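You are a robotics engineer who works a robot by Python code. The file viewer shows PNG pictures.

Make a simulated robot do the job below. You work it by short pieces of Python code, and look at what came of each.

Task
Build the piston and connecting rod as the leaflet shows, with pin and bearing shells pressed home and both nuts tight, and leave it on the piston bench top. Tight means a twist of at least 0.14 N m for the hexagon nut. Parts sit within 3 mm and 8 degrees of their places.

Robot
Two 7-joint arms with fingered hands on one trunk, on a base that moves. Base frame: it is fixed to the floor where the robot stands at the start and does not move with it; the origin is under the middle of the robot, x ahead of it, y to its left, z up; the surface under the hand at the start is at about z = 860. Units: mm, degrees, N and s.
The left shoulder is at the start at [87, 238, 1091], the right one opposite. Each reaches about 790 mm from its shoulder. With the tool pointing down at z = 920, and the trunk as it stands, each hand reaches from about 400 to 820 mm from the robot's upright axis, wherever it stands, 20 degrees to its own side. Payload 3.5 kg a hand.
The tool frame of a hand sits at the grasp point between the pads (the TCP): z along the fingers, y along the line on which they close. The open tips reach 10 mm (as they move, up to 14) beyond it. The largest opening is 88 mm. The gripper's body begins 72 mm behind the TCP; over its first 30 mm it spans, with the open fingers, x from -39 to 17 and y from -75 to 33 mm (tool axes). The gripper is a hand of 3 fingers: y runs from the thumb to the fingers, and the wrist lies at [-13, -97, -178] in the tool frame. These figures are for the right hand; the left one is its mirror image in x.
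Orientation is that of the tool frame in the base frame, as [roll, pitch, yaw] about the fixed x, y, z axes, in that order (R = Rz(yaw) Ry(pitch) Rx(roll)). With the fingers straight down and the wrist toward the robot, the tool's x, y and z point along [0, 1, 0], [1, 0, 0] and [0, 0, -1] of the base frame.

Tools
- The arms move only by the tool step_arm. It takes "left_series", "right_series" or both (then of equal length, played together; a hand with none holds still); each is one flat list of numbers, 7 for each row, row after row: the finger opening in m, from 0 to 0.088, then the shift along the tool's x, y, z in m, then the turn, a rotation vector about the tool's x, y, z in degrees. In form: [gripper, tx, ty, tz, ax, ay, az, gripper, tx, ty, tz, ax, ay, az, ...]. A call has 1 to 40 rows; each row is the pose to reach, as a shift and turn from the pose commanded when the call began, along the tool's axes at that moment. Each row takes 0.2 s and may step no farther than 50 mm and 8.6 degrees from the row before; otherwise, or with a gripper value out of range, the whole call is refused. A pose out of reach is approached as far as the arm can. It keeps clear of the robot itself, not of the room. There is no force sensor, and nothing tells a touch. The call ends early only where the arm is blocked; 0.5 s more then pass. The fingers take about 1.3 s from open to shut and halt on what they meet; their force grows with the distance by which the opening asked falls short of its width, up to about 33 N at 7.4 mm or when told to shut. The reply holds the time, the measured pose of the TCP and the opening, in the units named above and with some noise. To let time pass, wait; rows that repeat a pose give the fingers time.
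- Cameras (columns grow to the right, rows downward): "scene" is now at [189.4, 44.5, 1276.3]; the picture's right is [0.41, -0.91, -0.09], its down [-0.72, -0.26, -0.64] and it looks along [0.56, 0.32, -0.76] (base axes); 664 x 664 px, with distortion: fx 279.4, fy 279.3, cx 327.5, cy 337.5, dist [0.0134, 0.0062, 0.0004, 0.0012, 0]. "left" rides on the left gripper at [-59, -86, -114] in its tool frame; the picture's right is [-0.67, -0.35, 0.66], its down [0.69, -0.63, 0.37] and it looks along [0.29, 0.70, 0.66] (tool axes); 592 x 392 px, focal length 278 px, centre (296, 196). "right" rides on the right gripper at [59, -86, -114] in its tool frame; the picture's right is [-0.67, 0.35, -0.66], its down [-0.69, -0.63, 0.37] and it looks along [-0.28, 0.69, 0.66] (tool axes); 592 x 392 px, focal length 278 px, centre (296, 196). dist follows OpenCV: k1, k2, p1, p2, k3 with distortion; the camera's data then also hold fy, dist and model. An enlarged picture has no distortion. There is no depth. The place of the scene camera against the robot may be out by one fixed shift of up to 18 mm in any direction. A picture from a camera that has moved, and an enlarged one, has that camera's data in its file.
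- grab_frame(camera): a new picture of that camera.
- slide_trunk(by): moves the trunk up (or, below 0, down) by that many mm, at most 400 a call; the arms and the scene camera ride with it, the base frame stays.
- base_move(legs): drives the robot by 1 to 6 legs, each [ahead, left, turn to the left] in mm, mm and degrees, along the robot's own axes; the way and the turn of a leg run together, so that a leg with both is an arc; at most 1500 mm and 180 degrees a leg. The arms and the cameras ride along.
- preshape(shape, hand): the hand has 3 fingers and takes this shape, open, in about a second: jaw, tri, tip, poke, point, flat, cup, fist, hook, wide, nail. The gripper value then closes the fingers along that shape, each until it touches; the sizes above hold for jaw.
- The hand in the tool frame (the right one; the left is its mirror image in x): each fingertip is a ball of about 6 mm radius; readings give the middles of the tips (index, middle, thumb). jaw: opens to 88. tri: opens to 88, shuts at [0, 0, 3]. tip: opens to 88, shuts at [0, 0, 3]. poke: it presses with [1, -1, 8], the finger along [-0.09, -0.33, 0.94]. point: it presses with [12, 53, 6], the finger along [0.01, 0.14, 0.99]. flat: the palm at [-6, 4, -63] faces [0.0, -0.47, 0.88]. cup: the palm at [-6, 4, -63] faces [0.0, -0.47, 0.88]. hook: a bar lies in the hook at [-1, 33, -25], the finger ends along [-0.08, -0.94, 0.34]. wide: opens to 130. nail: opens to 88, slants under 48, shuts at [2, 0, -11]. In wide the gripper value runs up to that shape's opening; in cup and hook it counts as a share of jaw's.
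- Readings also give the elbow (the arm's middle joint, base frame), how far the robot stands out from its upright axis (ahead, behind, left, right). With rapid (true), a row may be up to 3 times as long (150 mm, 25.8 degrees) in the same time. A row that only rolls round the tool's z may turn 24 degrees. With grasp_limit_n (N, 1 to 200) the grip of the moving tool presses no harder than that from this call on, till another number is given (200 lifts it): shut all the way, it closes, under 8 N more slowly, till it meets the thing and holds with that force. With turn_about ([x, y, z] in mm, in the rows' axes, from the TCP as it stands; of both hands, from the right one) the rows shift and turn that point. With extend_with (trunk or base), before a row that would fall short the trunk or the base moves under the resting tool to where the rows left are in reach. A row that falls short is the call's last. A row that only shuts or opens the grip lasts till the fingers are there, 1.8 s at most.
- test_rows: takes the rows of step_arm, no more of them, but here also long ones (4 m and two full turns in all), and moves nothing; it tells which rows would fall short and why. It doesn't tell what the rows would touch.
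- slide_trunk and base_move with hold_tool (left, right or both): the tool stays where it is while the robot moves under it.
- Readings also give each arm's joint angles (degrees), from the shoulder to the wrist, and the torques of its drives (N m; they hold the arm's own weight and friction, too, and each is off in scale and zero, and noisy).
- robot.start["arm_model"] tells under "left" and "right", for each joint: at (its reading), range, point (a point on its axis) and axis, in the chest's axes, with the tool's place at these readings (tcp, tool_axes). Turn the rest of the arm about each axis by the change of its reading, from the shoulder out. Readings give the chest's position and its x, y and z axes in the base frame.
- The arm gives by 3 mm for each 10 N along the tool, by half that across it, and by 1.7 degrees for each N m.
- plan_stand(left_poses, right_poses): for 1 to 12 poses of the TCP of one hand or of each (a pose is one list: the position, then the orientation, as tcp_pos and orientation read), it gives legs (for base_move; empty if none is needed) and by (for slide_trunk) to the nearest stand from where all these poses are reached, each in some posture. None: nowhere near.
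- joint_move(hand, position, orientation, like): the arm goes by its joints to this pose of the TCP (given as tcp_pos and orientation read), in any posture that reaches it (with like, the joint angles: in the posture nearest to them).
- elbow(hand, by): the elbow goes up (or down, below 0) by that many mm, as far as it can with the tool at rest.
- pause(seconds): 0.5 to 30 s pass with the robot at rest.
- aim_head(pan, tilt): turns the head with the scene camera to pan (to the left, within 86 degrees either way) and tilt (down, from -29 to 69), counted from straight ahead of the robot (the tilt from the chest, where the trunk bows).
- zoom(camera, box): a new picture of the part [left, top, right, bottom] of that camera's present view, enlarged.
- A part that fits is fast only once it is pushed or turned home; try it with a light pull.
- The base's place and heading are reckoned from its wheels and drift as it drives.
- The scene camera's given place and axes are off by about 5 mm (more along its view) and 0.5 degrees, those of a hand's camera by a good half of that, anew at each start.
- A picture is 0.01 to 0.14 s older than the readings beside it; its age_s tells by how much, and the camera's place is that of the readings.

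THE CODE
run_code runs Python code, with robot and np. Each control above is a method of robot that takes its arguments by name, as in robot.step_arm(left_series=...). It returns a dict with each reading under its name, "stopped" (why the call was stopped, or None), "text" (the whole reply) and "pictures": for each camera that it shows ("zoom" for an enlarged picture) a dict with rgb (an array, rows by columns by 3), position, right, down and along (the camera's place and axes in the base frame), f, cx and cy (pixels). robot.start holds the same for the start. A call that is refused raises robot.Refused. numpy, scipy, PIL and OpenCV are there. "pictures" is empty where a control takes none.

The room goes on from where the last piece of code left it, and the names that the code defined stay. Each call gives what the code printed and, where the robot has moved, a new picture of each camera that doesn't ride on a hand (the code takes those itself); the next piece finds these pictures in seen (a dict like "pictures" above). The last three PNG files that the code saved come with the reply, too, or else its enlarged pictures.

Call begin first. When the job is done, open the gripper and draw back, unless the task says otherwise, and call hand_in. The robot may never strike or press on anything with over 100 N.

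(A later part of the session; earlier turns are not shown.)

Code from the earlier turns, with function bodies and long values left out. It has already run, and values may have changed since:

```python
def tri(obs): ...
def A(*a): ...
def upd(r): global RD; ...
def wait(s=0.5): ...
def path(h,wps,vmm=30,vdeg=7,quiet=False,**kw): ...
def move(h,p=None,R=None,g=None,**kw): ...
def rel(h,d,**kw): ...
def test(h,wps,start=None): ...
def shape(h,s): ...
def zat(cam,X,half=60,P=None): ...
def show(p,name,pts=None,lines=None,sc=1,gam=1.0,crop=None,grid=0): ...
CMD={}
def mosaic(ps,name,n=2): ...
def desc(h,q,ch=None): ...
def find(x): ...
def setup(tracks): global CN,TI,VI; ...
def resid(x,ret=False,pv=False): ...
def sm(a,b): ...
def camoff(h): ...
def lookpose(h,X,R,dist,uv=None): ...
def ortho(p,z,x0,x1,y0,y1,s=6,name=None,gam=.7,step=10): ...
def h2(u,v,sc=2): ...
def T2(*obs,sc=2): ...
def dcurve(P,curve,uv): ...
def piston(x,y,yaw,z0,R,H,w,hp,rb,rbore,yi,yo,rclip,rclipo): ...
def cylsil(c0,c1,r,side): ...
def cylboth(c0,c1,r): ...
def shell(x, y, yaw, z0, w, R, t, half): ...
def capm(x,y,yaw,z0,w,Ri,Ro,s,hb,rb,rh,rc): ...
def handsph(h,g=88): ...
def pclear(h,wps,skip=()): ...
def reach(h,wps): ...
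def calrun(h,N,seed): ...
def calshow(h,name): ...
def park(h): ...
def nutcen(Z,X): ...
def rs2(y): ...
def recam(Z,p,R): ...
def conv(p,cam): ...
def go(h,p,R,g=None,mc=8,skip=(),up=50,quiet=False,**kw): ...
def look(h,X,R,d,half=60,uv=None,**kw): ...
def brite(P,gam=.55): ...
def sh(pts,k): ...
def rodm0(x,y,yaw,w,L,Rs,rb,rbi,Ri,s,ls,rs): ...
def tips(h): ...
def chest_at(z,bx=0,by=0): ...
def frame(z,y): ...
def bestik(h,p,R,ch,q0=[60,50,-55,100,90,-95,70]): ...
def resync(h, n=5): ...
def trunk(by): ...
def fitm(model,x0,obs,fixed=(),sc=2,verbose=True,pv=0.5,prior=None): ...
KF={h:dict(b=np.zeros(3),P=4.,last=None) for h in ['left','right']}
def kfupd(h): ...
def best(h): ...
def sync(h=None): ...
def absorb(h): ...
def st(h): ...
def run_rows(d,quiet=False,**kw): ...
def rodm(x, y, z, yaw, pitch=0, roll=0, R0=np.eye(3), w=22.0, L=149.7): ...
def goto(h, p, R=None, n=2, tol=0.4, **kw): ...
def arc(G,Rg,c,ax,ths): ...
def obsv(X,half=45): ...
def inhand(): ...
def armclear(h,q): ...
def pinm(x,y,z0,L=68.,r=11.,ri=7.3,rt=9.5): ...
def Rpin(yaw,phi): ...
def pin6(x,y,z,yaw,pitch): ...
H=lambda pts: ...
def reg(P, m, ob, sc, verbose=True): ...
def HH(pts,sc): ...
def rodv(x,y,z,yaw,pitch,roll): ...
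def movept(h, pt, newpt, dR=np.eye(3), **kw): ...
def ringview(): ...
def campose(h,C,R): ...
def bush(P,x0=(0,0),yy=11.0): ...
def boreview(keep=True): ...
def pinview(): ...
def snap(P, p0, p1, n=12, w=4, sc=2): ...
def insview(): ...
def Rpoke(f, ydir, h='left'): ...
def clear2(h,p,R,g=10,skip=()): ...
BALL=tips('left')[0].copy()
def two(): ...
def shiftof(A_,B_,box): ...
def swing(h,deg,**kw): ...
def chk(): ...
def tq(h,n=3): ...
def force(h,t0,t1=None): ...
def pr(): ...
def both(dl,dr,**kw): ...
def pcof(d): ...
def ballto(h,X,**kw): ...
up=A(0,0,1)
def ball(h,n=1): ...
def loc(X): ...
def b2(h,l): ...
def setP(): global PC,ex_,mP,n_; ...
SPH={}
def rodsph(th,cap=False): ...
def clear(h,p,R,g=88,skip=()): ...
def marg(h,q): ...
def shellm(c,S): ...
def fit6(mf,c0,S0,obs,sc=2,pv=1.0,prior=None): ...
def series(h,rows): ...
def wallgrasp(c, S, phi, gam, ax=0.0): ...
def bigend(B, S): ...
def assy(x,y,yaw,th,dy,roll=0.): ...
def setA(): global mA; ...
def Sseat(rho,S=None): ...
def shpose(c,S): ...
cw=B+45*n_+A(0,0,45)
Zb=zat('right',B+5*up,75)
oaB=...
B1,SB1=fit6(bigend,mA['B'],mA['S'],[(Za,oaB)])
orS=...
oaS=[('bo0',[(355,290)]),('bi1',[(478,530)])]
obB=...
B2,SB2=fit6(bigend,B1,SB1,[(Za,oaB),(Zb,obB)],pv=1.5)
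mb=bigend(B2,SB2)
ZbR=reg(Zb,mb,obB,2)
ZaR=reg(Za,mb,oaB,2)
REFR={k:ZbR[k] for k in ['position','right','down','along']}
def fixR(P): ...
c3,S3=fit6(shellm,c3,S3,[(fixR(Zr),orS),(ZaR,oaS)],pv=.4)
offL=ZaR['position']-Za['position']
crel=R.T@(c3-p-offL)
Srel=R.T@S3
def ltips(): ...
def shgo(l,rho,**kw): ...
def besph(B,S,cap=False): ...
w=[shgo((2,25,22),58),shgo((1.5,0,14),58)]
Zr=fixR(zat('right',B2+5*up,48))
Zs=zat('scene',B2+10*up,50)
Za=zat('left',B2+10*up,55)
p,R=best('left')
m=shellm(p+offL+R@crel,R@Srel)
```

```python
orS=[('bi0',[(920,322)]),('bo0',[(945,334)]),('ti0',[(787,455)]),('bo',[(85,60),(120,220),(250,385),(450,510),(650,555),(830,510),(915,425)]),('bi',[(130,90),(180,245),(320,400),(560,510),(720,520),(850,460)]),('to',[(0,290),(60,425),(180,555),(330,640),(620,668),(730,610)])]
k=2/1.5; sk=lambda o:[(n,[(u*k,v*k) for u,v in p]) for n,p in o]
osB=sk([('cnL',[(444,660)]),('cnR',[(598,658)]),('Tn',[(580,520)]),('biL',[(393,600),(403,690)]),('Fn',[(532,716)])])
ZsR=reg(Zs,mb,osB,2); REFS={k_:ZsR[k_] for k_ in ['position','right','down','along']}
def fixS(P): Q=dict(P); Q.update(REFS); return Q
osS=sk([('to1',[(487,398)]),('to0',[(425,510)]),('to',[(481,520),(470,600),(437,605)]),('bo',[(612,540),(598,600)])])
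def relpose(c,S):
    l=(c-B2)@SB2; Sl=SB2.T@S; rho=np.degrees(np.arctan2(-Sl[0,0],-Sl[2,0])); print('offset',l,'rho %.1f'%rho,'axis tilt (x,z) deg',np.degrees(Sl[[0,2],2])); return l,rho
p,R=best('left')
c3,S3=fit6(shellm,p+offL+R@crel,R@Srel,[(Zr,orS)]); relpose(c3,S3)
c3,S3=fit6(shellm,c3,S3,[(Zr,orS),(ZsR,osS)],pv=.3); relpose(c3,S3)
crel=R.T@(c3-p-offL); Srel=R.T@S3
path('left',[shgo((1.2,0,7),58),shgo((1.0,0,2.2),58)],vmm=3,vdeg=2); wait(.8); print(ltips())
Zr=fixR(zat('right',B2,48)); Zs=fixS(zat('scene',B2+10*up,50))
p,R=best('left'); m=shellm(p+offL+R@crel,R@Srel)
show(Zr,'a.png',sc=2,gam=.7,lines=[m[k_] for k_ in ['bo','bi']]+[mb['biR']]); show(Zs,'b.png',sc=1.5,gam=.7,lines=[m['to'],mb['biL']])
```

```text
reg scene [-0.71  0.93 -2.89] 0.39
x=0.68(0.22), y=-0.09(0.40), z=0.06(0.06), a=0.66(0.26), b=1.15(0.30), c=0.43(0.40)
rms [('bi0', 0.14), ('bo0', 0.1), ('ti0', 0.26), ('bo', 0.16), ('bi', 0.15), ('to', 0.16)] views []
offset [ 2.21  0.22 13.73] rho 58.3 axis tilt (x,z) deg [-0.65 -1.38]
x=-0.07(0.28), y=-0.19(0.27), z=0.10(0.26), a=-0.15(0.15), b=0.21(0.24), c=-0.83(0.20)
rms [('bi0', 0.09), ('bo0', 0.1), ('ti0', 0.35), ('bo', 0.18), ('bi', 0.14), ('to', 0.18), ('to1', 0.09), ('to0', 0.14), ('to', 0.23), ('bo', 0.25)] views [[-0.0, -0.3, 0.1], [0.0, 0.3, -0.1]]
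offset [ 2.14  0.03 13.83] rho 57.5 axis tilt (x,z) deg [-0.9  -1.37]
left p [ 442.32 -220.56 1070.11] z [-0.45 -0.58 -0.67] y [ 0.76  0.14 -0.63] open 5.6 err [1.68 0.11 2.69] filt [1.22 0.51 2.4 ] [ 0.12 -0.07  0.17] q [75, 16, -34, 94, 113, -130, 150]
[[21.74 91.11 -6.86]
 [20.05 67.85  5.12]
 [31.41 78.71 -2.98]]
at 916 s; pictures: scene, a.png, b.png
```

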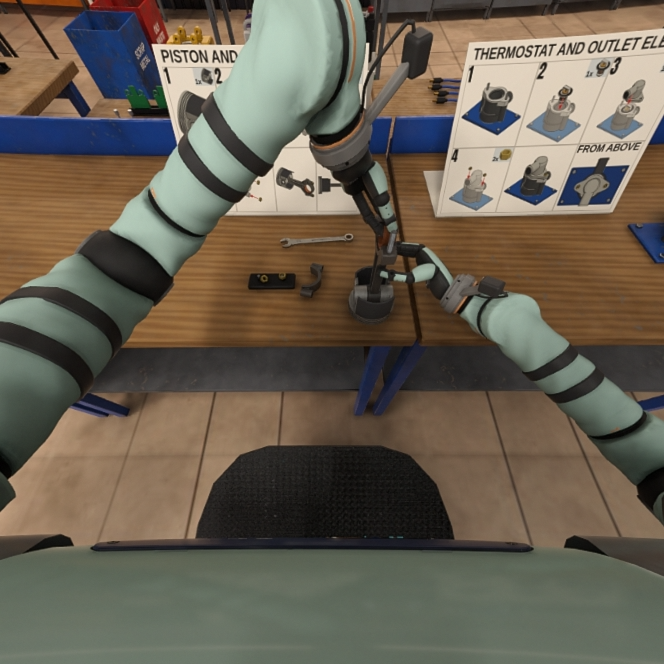

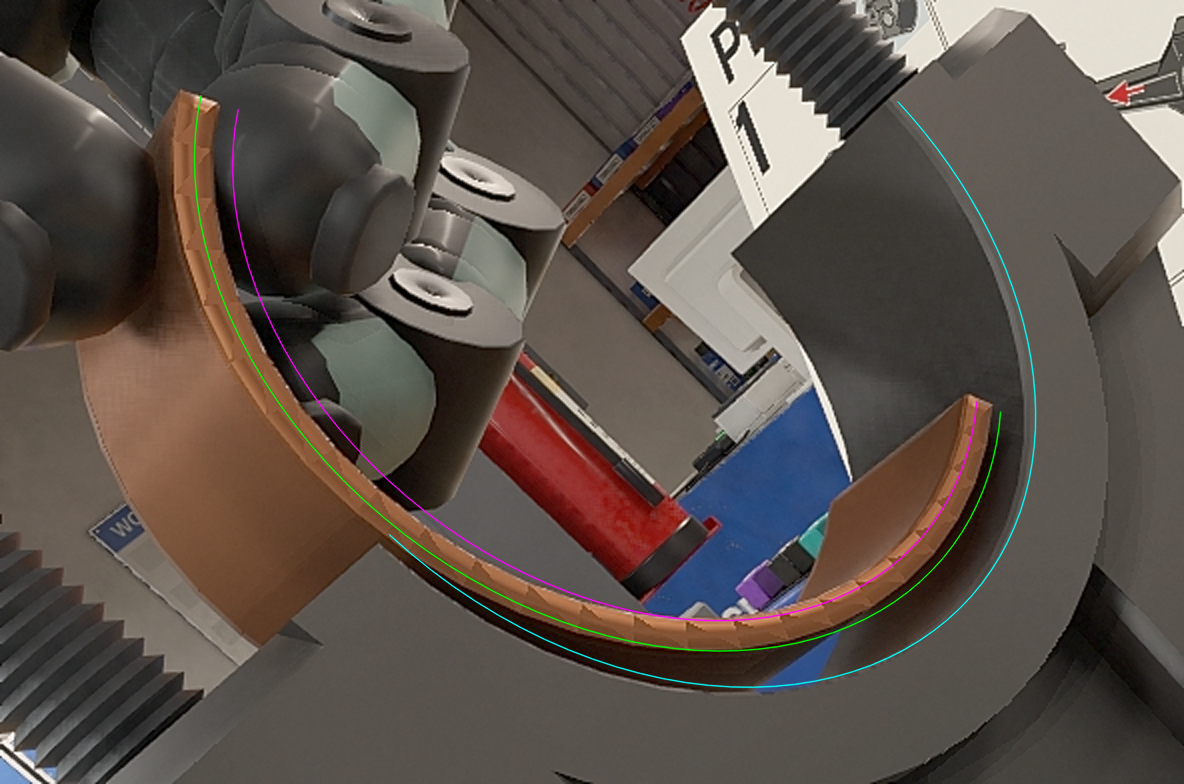

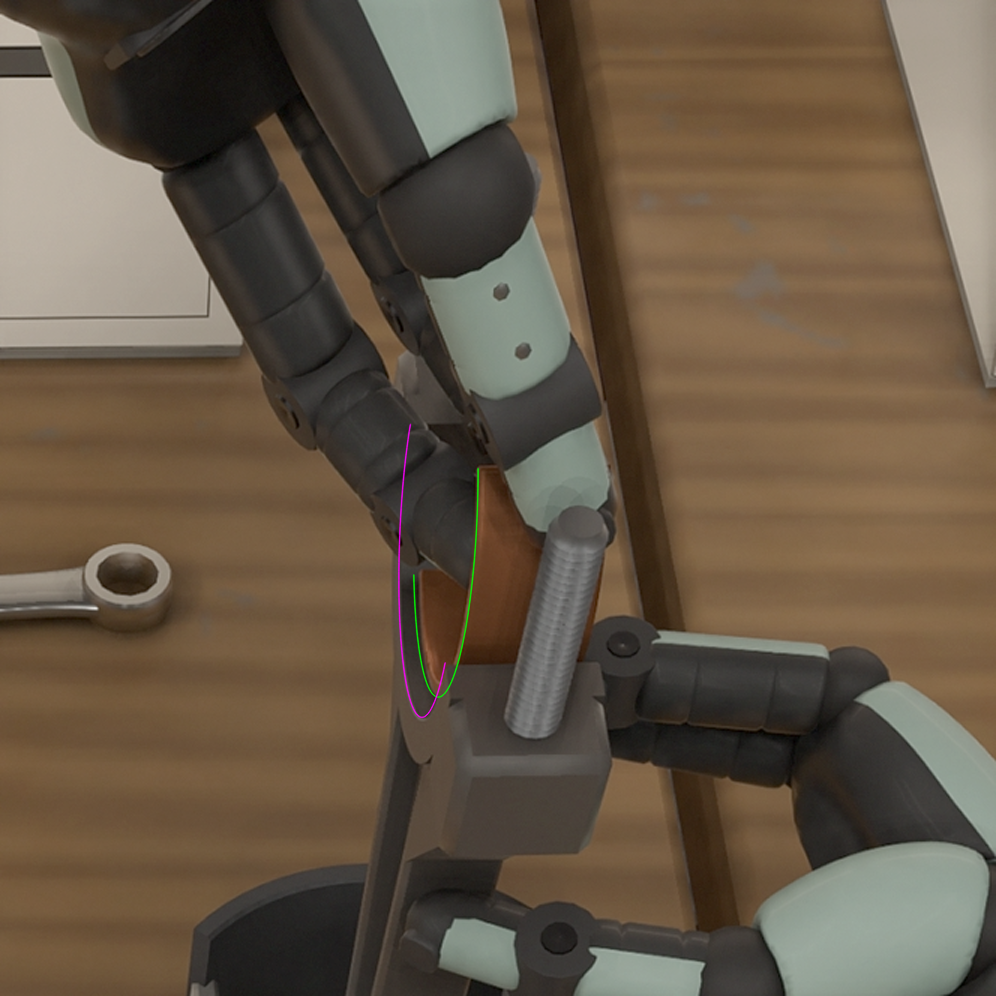

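```python
obB=[('cnR',[(380,543)]),('cfR',[(886,96)]),('cfL',[(733,254)]),('biR',[(480,620),(600,670),(730,692),(880,660),(985,570),(1024,420),(985,240)]),('boR',[(1050,660),(1105,530),(1100,350)])]
osB=sk([('cnL',[(445,665)]),('cnR',[(598,662)]),('Tn',[(578,525)]),('biL',[(393,600),(403,693)]),('Fn',[(533,721)])])
orS=[('bo1',[(180,91)]),('bi1',[(219,103)]),('bi0',[(967,393)]),('bo0',[(993,405)]),('ti0',[(830,503)]),('bo',[(175,190),(225,350),(330,485),(480,590),(620,640),(740,650),(870,610),(965,510)]),('bi',[(217,220),(300,420),(450,545),(650,617),(800,607),(930,520)]),('to',[(80,370),(130,500),(200,600)])]
osS=sk([('to1',[(477,467)]),('to',[(474,560),(458,660),(420,620)]),('bo',[(602,570),(590,645)])])
B2,SB2=fit6(bigend,B2,SB2,[(Zr,obB),(Zs,osB)],pv=.5,prior={'a':.5,'b':.5,'c':.5}); mb=bigend(B2,SB2)
Zr_=reg(Zr,mb,obB,2); Zs_=reg(Zs,mb,osB,2)
p,R=best('left')
c3,S3=fit6(shellm,p+offL+R@crel,R@Srel,[(Zr_,orS)]); relpose(c3,S3)
c3,S3=fit6(shellm,c3,S3,[(Zr_,orS),(Zs_,osS)],pv=.2); relpose(c3,S3)
```

```text
x=-1.19(0.47), y=-0.22(0.46), z=0.40(0.43), a=0.19(0.18), b=-0.68(0.16), c=0.37(0.18)
rms [('cnR', 0.06), ('cfR', 0.11), ('cfL', 0.3), ('biR', 0.18), ('boR', 0.19), ('cnL', 0.22), ('cnR', 0.09), ('Tn', 0.21), ('biL', 0.37), ('Fn', 0.33)] views [[0.2, 0.7, 0.1], [-0.2, -0.7, -0.1]]
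reg right [0.28 0.84 0.11] 0.19
reg scene [-0.14 -0.75 -0.17] 0.26
x=-0.59(0.17), y=0.10(0.25), z=0.74(0.06), a=0.40(0.23), b=-0.80(0.30), c=-0.27(0.24)
rms [('bo1', 0.0), ('bi1', 0.09), ('bi0', 0.16), ('bo0', 0.04), ('ti0', 0.07), ('bo', 0.11), ('bi', 0.28), ('to', 0.16)] views []
offset [2.   0.15 2.75] rho 58.4 axis tilt (x,z) deg [0.99 0.1 ]
x=-0.33(0.20), y=-0.67(0.21), z=-0.03(0.18), a=0.16(0.17), b=0.35(0.25), c=-0.01(0.20)
rms [('bo1', 0.06), ('bi1', 0.11), ('bi0', 0.22), ('bo0', 0.12), ('ti0', 0.17), ('bo', 0.09), ('bi', 0.28), ('to', 0.19), ('to1', 0.17), ('to', 0.12), ('bo', 0.29)] views [[-0.1, -0.3, 0.0], [0.1, 0.3, -0.0]]
offset [ 1.66 -0.52  2.73] rho 58.4 axis tilt (x,z) deg [ 0.78 -0.22]
at 916 s; pictures: none, as the robot has not moved
```

```python
REFR={k_:Zr_[k_] for k_ in REFR}; REFS={k_:Zs_[k_] for k_ in REFS}
rel('left',SB2@A(-1.2,.4,-2.1),quiet=True); wait(.6)
I1=fixR(zat('right',B2,48))
move('left',CMD['left'][0]+1.0*CMD['left'][1][:,1],None,9,quiet=True); wait(1.2); print(tips('left'),RD['left_opening'])
I2=fixR(zat('right',B2,48)); Zs=fixS(zat('scene',B2+10*up,50))
show(I1,'a.png',sc=2,gam=.7); show(I2,'b.png',sc=2,gam=.7); show(Zs,'c.png',sc=1.2,gam=.7)
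```

```text
[[-5.7  5.5  2.4]
 [ 8.3  9.1  2. ]
 [ 0.  -7.1  2.6]] 7.6
at 919 s; pictures: scene, a.png, b.png, c.png
```

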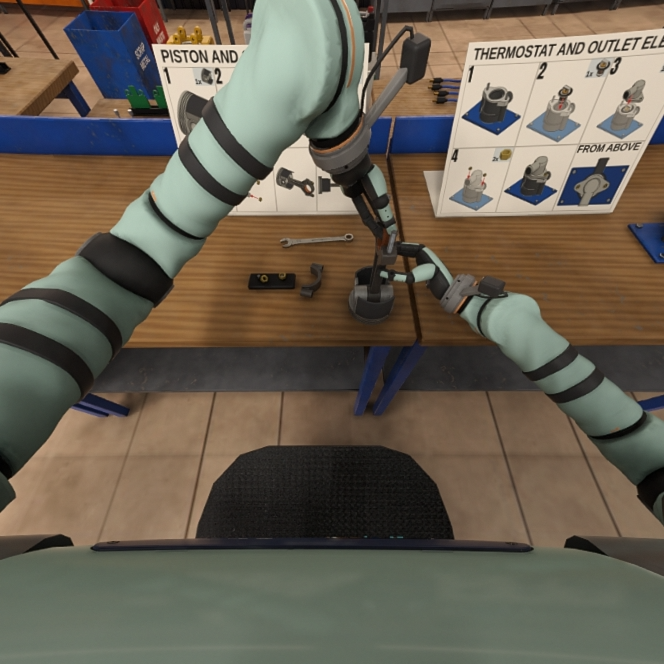

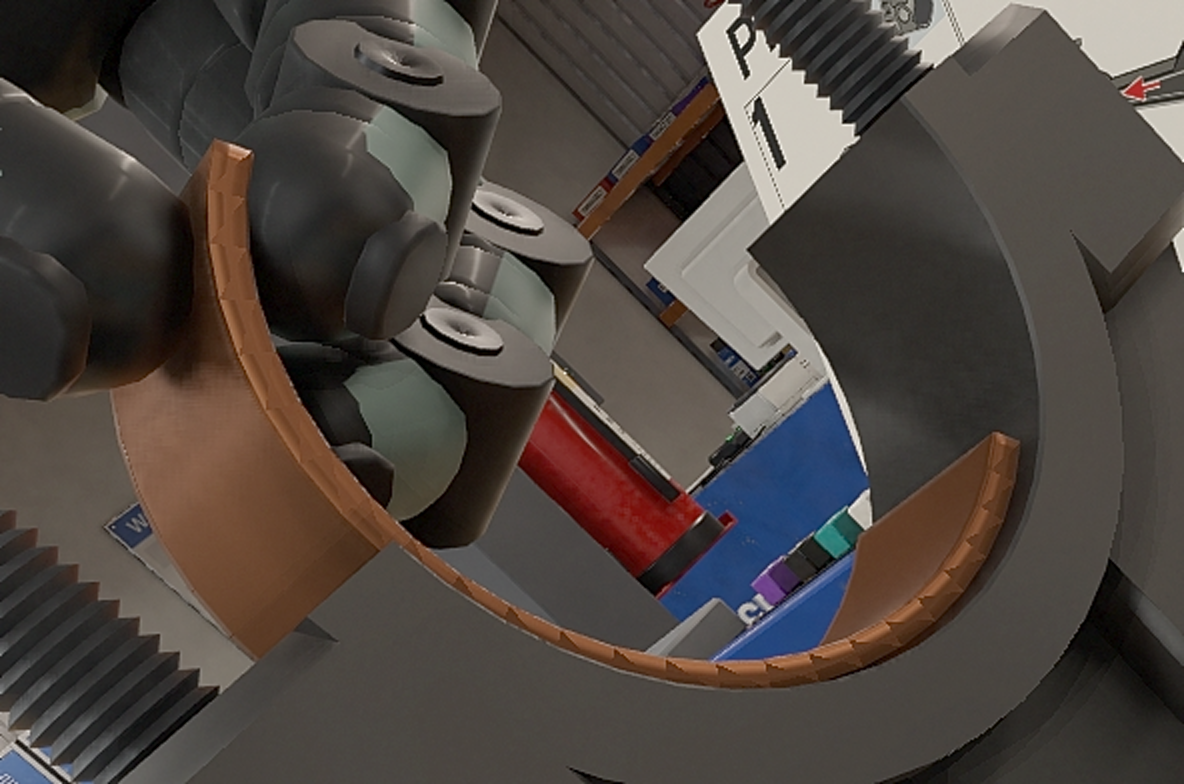

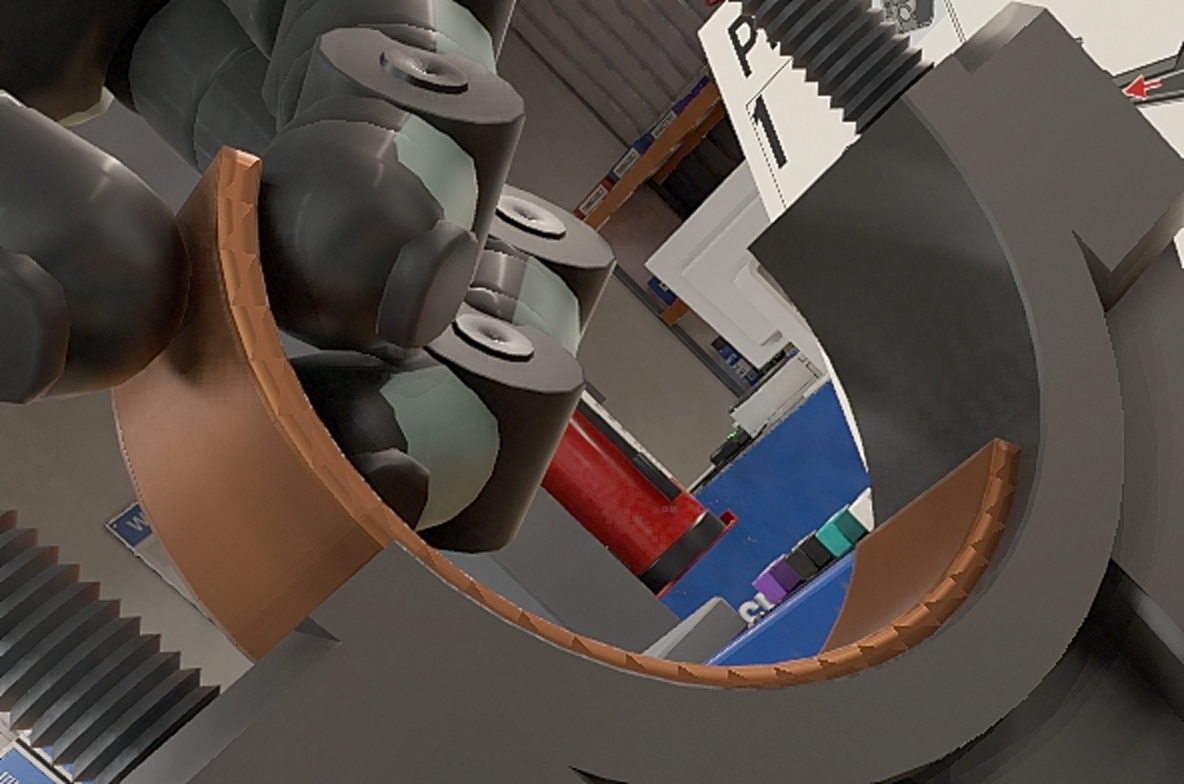

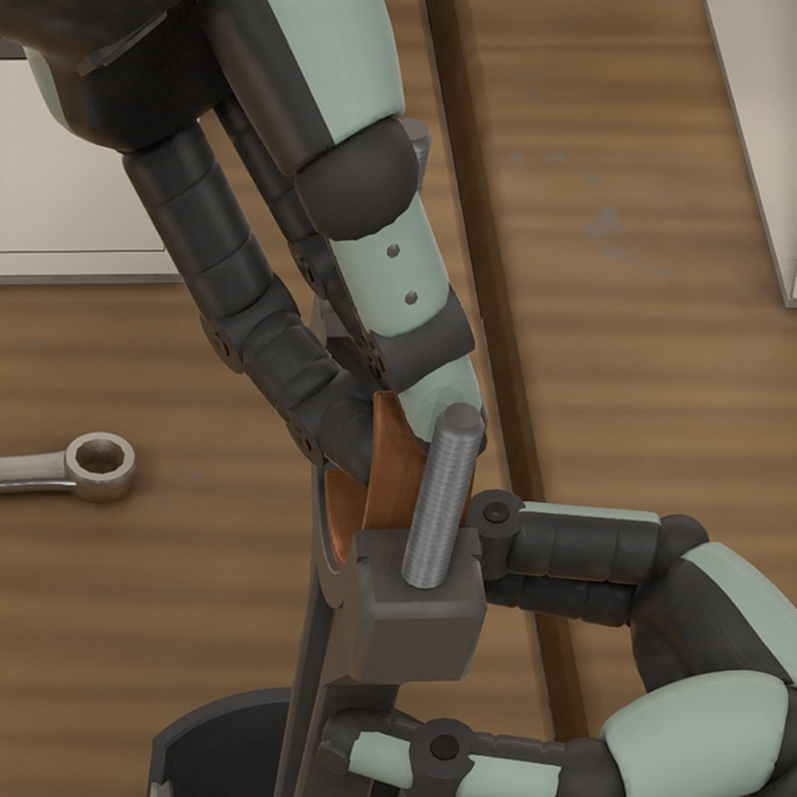

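```python
wait(.5); print(tips('left'),RD['left_opening'])
move('left',CMD['left'][0]+1.2*CMD['left'][1][:,1],None,12.5,quiet=True); wait(1.0); print(tips('left'),RD['left_opening'])
I1=fixR(zat('right',B2,48)); show(I1,'a.png',sc=2,gam=.7)
```

```text
[[-5.7  5.5  2.4]
 [ 8.3  9.1  2. ]
 [ 0.  -7.1  2.6]] 7.6
[[ -4.9  12.3   4.2]
 [  9.1  13.3   3.3]
 [ -0.3 -12.9   2.1]] 12.8
at 921 s; pictures: scene, a.png
```

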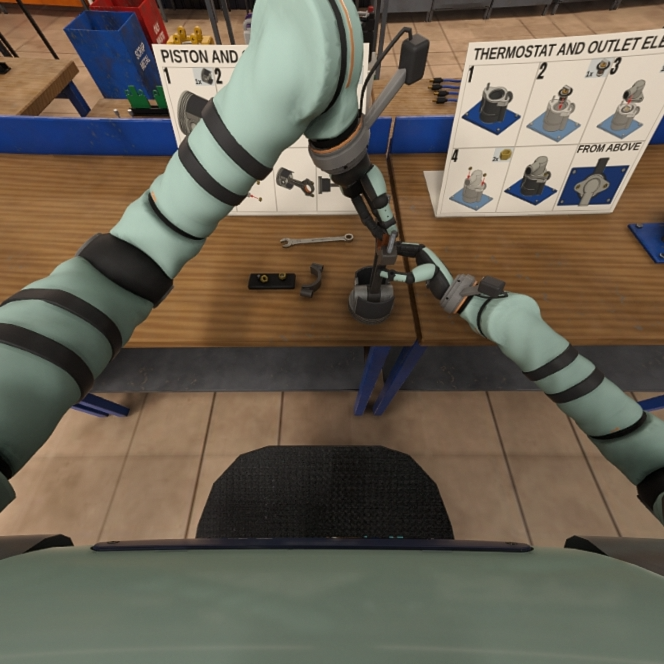

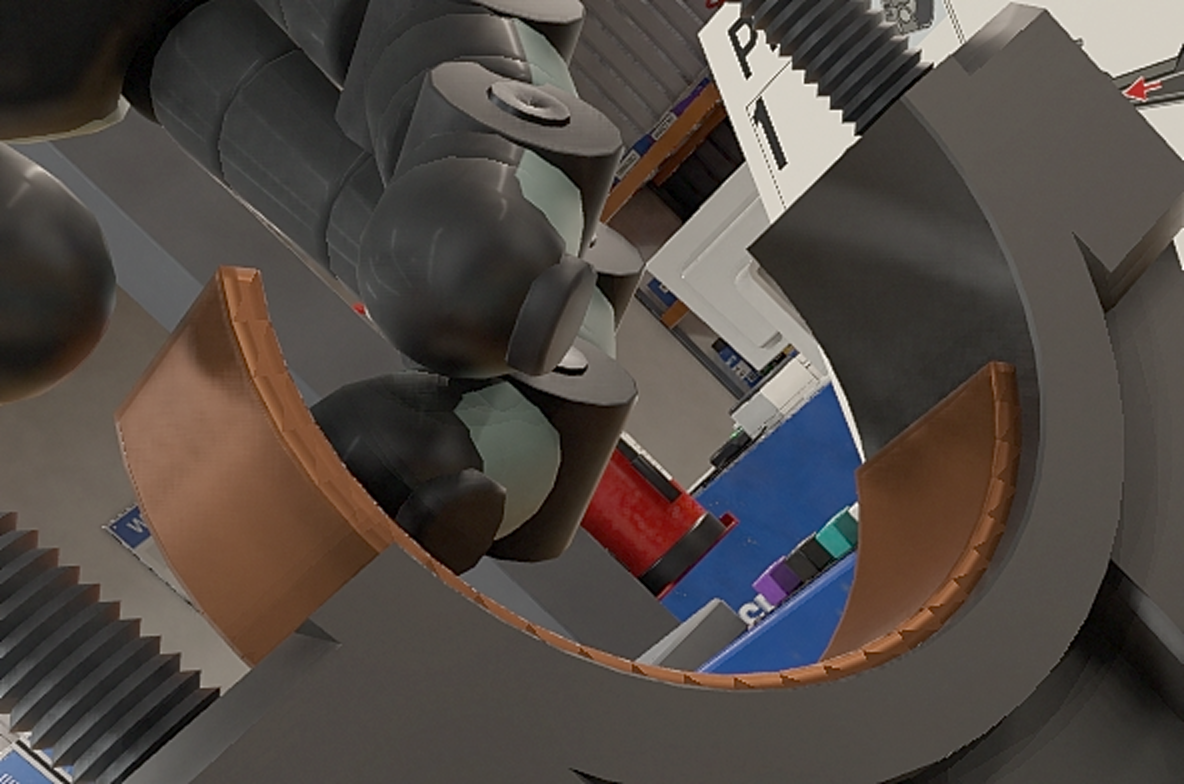

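```python
R=CMD['left'][1]
path('left',[(CMD['left'][0]-14*R[:,2],None,None),(CMD['left'][0]-40*R[:,2]+A(0,0,35),None,None)],vmm=6,quiet=True)
shape('left','poke'); print(tips('left'))
tb,nb,db=SB2.T
Rq=Rpoke(SB2@A(-.38,-.1,-.92),SB2@A(0.25,-1,0))
def endball(psi,off=6.,r=23.6): 
    s_,c_=np.sin(np.radians(psi)),np.cos(np.radians(psi)); return B2+SB2@A(-r*c_+off*s_,0,r*s_+off*c_)
def bpose(X,R): return (X-R@BALL-offL-KF['left']['b'],R,None)
w=[bpose(endball(45,6)+A(5,10,45),Rq),bpose(endball(45,18),Rq)]
print(test('left',w)[:120],pclear('left',w))
Rv=Rpoke(-db,-nb); print(test('left',w+[bpose(endball(0),Rq),bpose(B2,Rv),bpose(B2-20*db,Rv)])[:120])
path('left',w,vmm=12,vdeg=6); wait(.6)
Zr=fixR(zat('right',B2+3*up,52)); Zs=fixS(zat('scene',B2+10*up,50)); Za=zat('left',B2,55)
show(Zr,'a.png',sc=2,gam=.7); show(Zs,'b.png',sc=1.5,gam=.7); show(Za,'c.png',sc=2,gam=.7)
```

```text
[[ -1.1   5.3   4.5]
 [  8.   -3.  -36.7]
 [ -9.8   1.6 -31.3]]
every row is in reach
left fingertips at the last pose, as now bent (base frame): [[467.0, 93.0, 1077.0], [480.0, 122.0, (7.6, 'rod')
every row is in reach
left fingertips at the last pose, as now bent (base frame): [[470.0, 93.0, 1027.0], [478.0, 116.0,
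left p [ 453.14 -216.48 1077.14] z [-0.35 -0.44 -0.83] y [ 0.37 -0.88  0.31] open 0.1 err [0.64 0.61 1.24] filt [0.8  0.55 1.38] [-0.07  0.09  0.08] q [61, 12, -19, 91, 108, -97, 29]
at 931 s; pictures: scene, a.png, b.png, c.png
```

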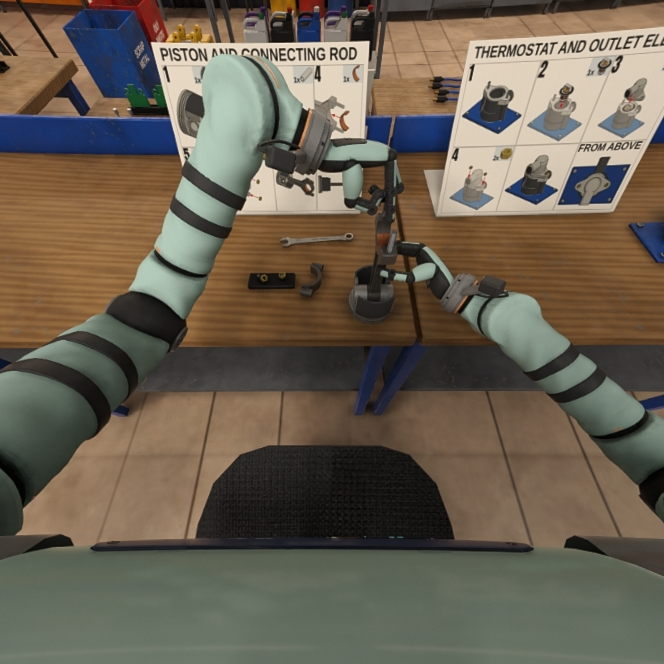

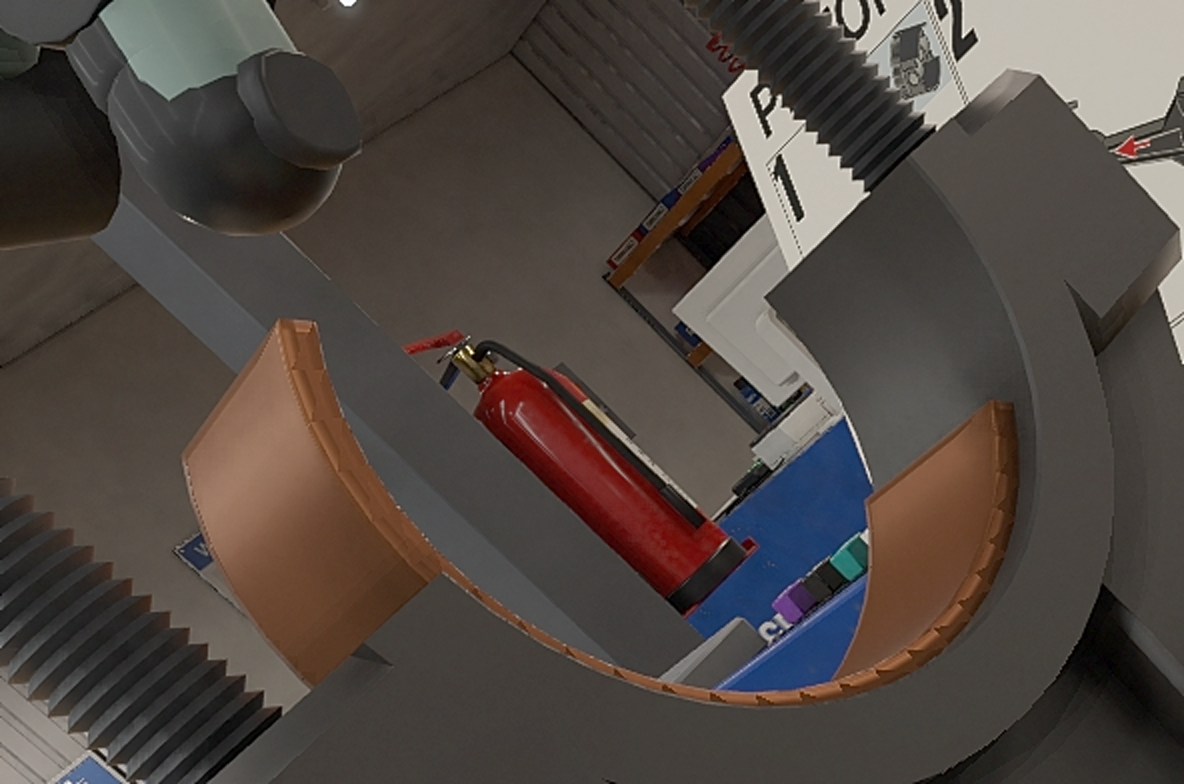

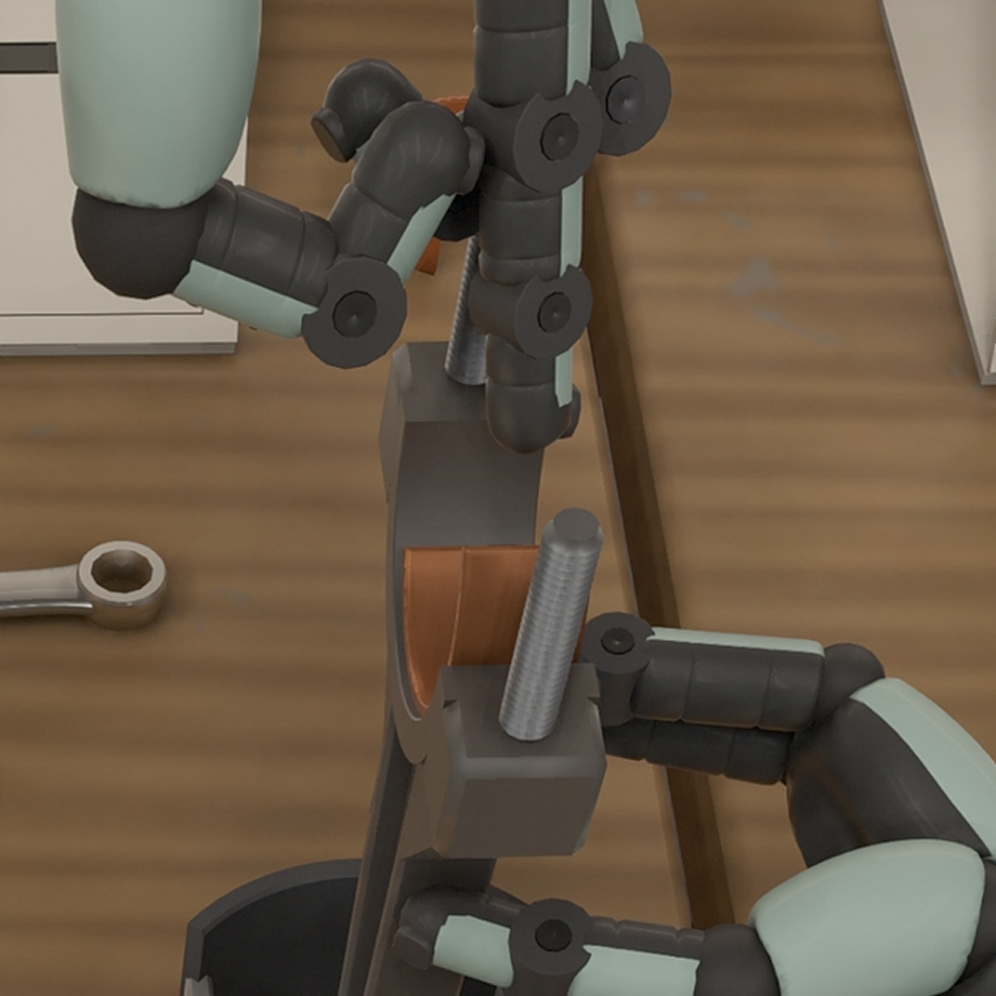

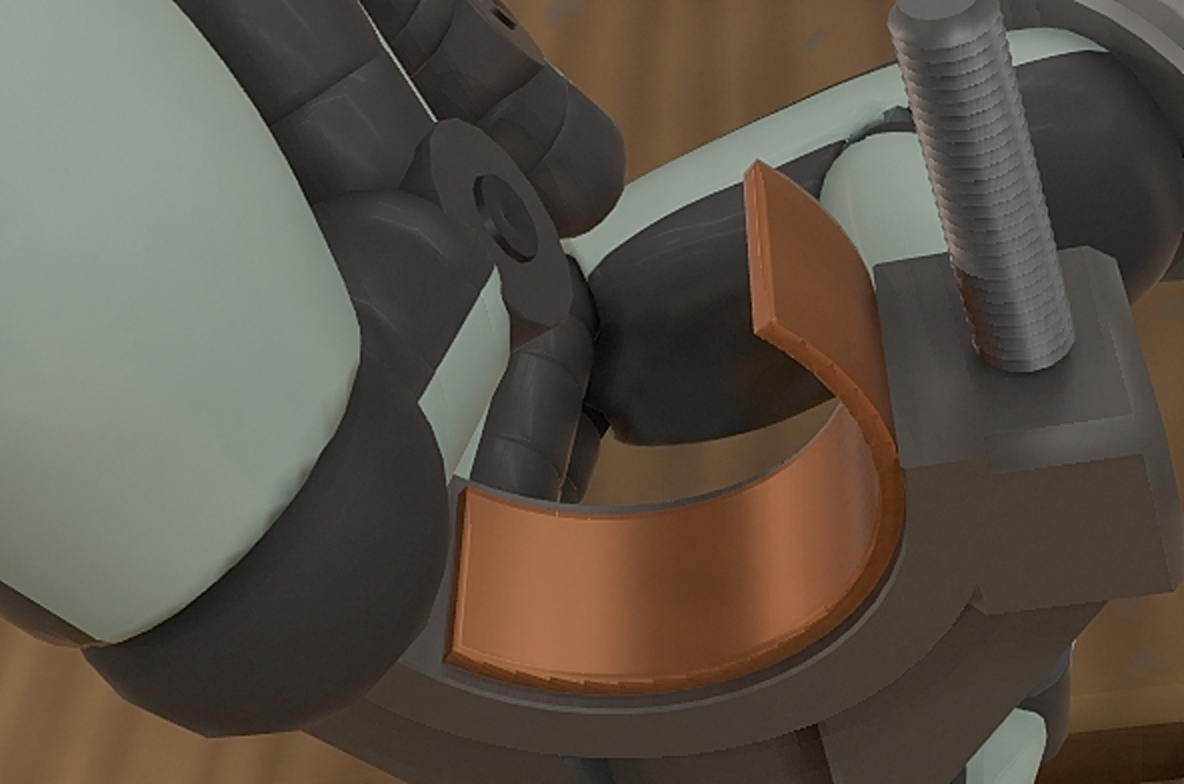

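```python
oaB=[('cnR',[(873,264)]),('cnL',[(900,469)]),('biL',[(450,682),(600,713),(780,675),(870,605),(905,520)]),('biR',[(455,476),(600,505),(750,480)]),('boL',[(400,715),(600,757),(800,725),(950,620)])]
obB=[('cnR',[(442,569)]),('cfR',[(905,156)]),('cfL',[(765,297)]),('biR',[(560,652),(740,707),(900,675),(1000,585),(1036,450),(1000,290)]),('boR',[(1050,690),(1112,550),(1100,360)])]
osB=sk([('cnL',[(440,667)]),('cnR',[(594,664)]),('Tn',[(574,527)]),('biL',[(388,600),(398,693)]),('Fn',[(528,723)]),('cfL',[(406,422)])])
ZaR=reg(Za,mb,oaB,2); Zr_=reg(Zr,mb,obB,2); Zs_=reg(Zs,mb,osB,2); offL=ZaR['position']-Za['position']
oaS=[('bo1',[(758,158)]),('bi1',[(745,176)]),('ti1',[(755,333)]),('to1',[(773,322)]),('ti0',[(452,653)]),('bi0',[(468,487)])]
orS=[('bo1',[(278,319)]),('bi1',[(317,321)]),('bi0',[(993,400)]),('bo0',[(1015,404)]),('ti0',[(867,502)]),('to1',[(182,460)])]
c3,S3=fit6(shellm,B2,Sseat(46,SB2),[(ZaR,oaS),(Zr_,orS)],pv=.2); l,rho=relpose(c3,S3)
X,e=tri([(Zr_,*h2(245,143,2)),(Zs_,*h2(527,412,1.5))]); p,R=best('left'); print((X-B2)@SB2,e,(p+offL+R@BALL-B2)@SB2,(p+offL+R@tips('left')[0]-B2)@SB2,tips('left')[0])
```

```text
reg left [-1.15 -0.12  1.39] 0.18
reg right [ 0.31 -0.08  0.08] 0.24
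reg scene [ 0.27  0.24 -0.7 ] 0.33
x=0.03(0.17), y=0.51(0.24), z=-0.49(0.19), a=-0.27(0.17), b=0.15(0.31), c=-4.28(0.14)
rms [('bo1', 0.16), ('bi1', 0.1), ('ti1', 0.14), ('to1', 0.15), ('ti0', 0.1), ('bi0', 0.1), ('bo1', 0.08), ('bi1', 0.17), ('bi0', 0.13), ('bo0', 0.12), ('ti0', 0.0), ('to1', 0.18)] views [[0.1, 0.1, -0.1], [-0.1, -0.1, 0.1]]
offset [ 0.04  0.51 -0.49] rho 41.7 axis tilt (x,z) deg [-0.3   0.08]
[-4.95  0.92 26.67] [np.float64(0.1), np.float64(0.1)] [-5.93  0.91 29.17] [-6.24  0.35 29.23] [-1.8  1.1  2.7]
at 931 s; pictures: none, as the robot has not moved
```

```python
REFR={k_:Zr_[k_] for k_ in REFR}; REFS={k_:Zs_[k_] for k_ in REFS}
offL=offL+SB2@A(.8,0,-1.8)
tL=tq('left'); ims=[]
path('left',[bpose(endball(ps),Rq) for ps in (50,44,38,32,26)],vmm=2,vdeg=2,quiet=True); wait(.6); print(force('left',tL)); ims.append(zat('right',B2,52)); ims.append(zat('left',B2,50))
path('left',[bpose(endball(ps),Rq) for ps in (21,16,11)],vmm=2,vdeg=2,quiet=True); wait(.6); print(force('left',tL)); ims.append(zat('right',B2,52)); ims.append(zat('left',B2,50))
mosaic(ims,'a.png')
```

```text
[-0.03 -0.42 -0.15]
[-0.09 -0.86 -0.44]
at 938 s; pictures: scene, a.png
```

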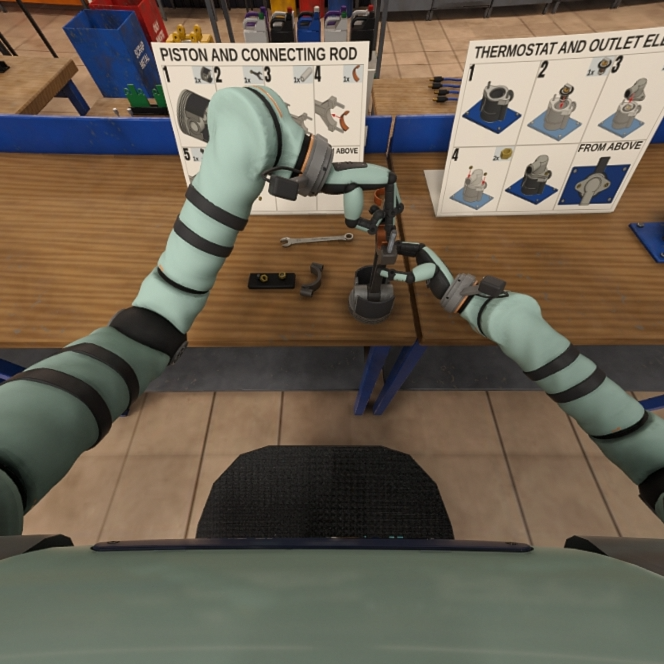

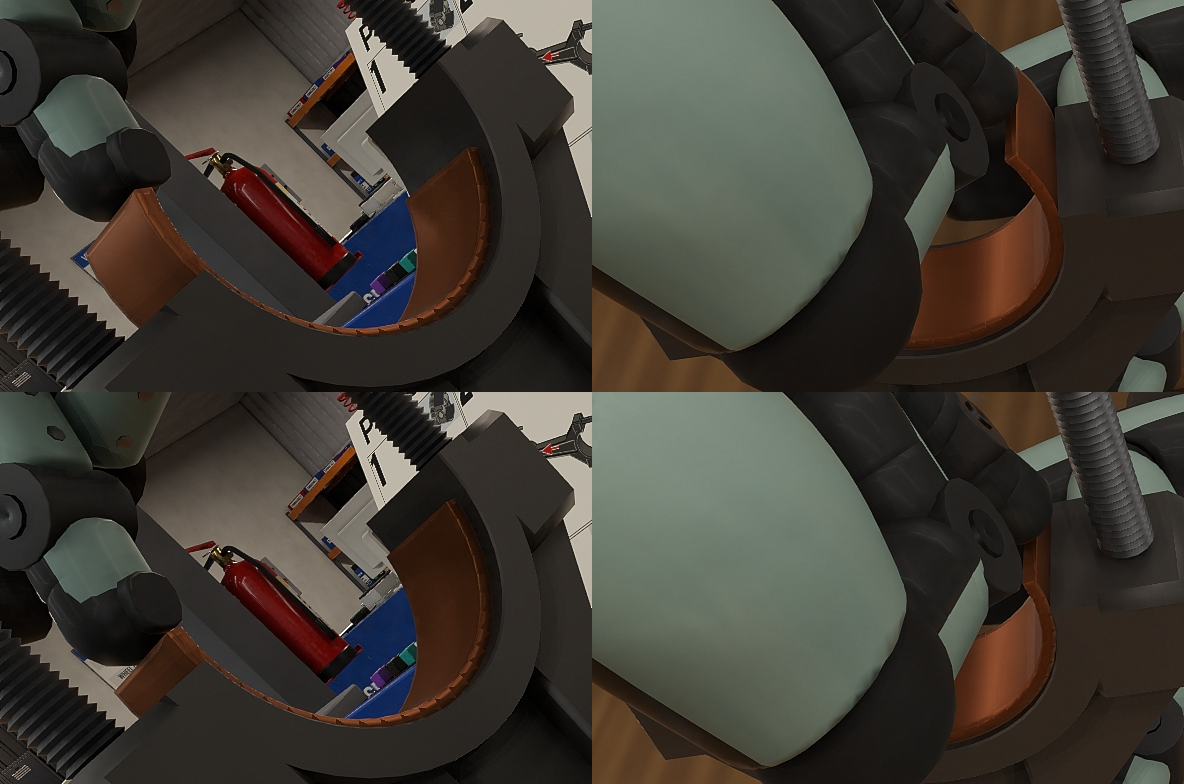

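```python
ims=[]
for ps in (6,2,-1):
    path('left',[bpose(endball(ps),Rq)],vmm=1.2,vdeg=2,quiet=True); wait(.6); print(force('left',tL)); ims.append(zat('right',B2,52)); ims.append(zat('left',B2,50))
mosaic(ims,'a.png')
```

```text
[ 0.27 -0.5  -0.1 ]
[-0.17 -0.45 -0.17]
[ 0.21 -0.04 -0.14]
at 942 s; pictures: scene, a.png
```

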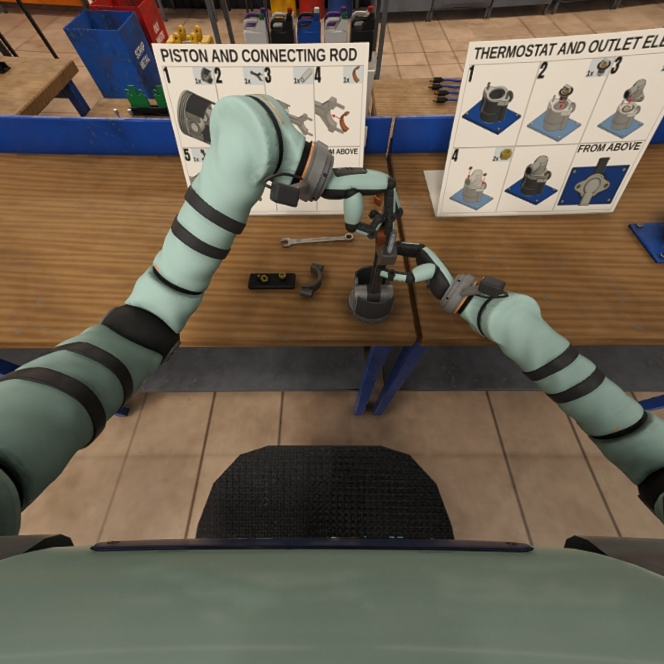

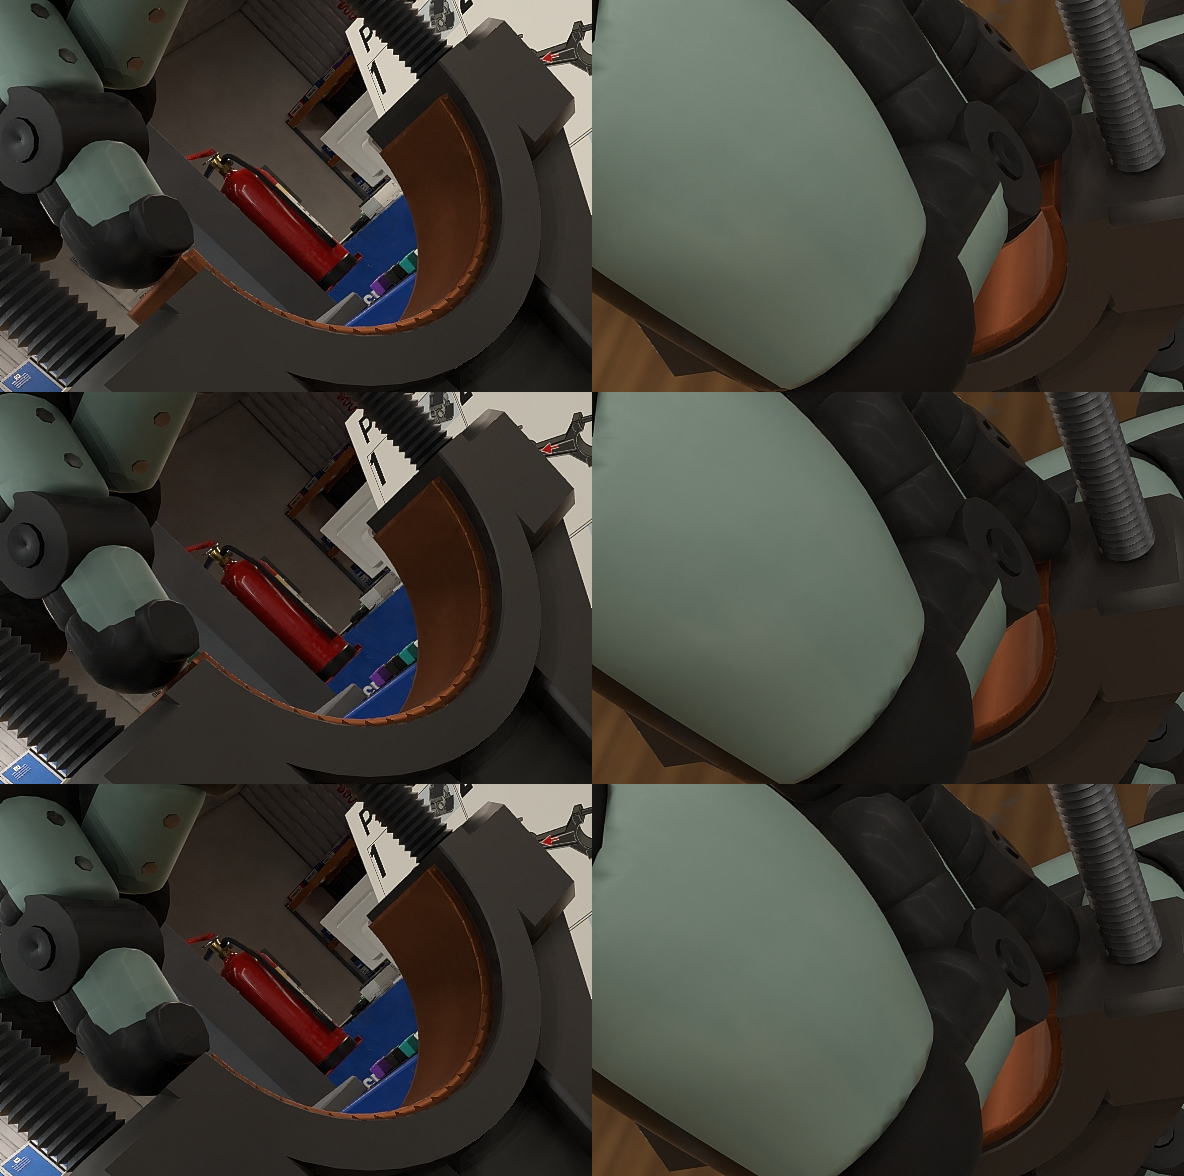

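```python
path('left',[bpose(endball(-3.5),Rq)],vmm=1.2,vdeg=2,quiet=True); wait(.6); print(force('left',tL))
w=[bpose(endball(0,16)+3*tb,Rq),bpose(B2+8*db-5*tb,Rv),bpose(B2-10*db,Rv)]; print(pclear('left',w))
path('left',w,vmm=5,vdeg=4); wait(.6)
Zr=fixR(zat('right',B2-6*db,42)); Zs=fixS(zat('scene',B2,45)); Za=zat('left',B2-8*db,50); Zr_pre=Zr
show(Zr,'a.png',sc=2,gam=.7); show(Zs,'b.png',sc=1.5,gam=.7); show(Za,'c.png',sc=2,gam=.7)
```

```text
[ 0.01 -0.17 -0.67]
(15.5, 'rod')
left p [ 458.72 -218.29 1040.54] z [-0.08 -0.33 -0.94] y [ 0.02 -0.94  0.33] open 0.1 err [1.27 0.61 1.86] filt [1.11 0.85 2.  ] [-0.15  0.16  0.2 ] q [61, 12, -24, 91, 106, -96, 3]
at 947 s; pictures: scene, a.png, b.png, c.png
```

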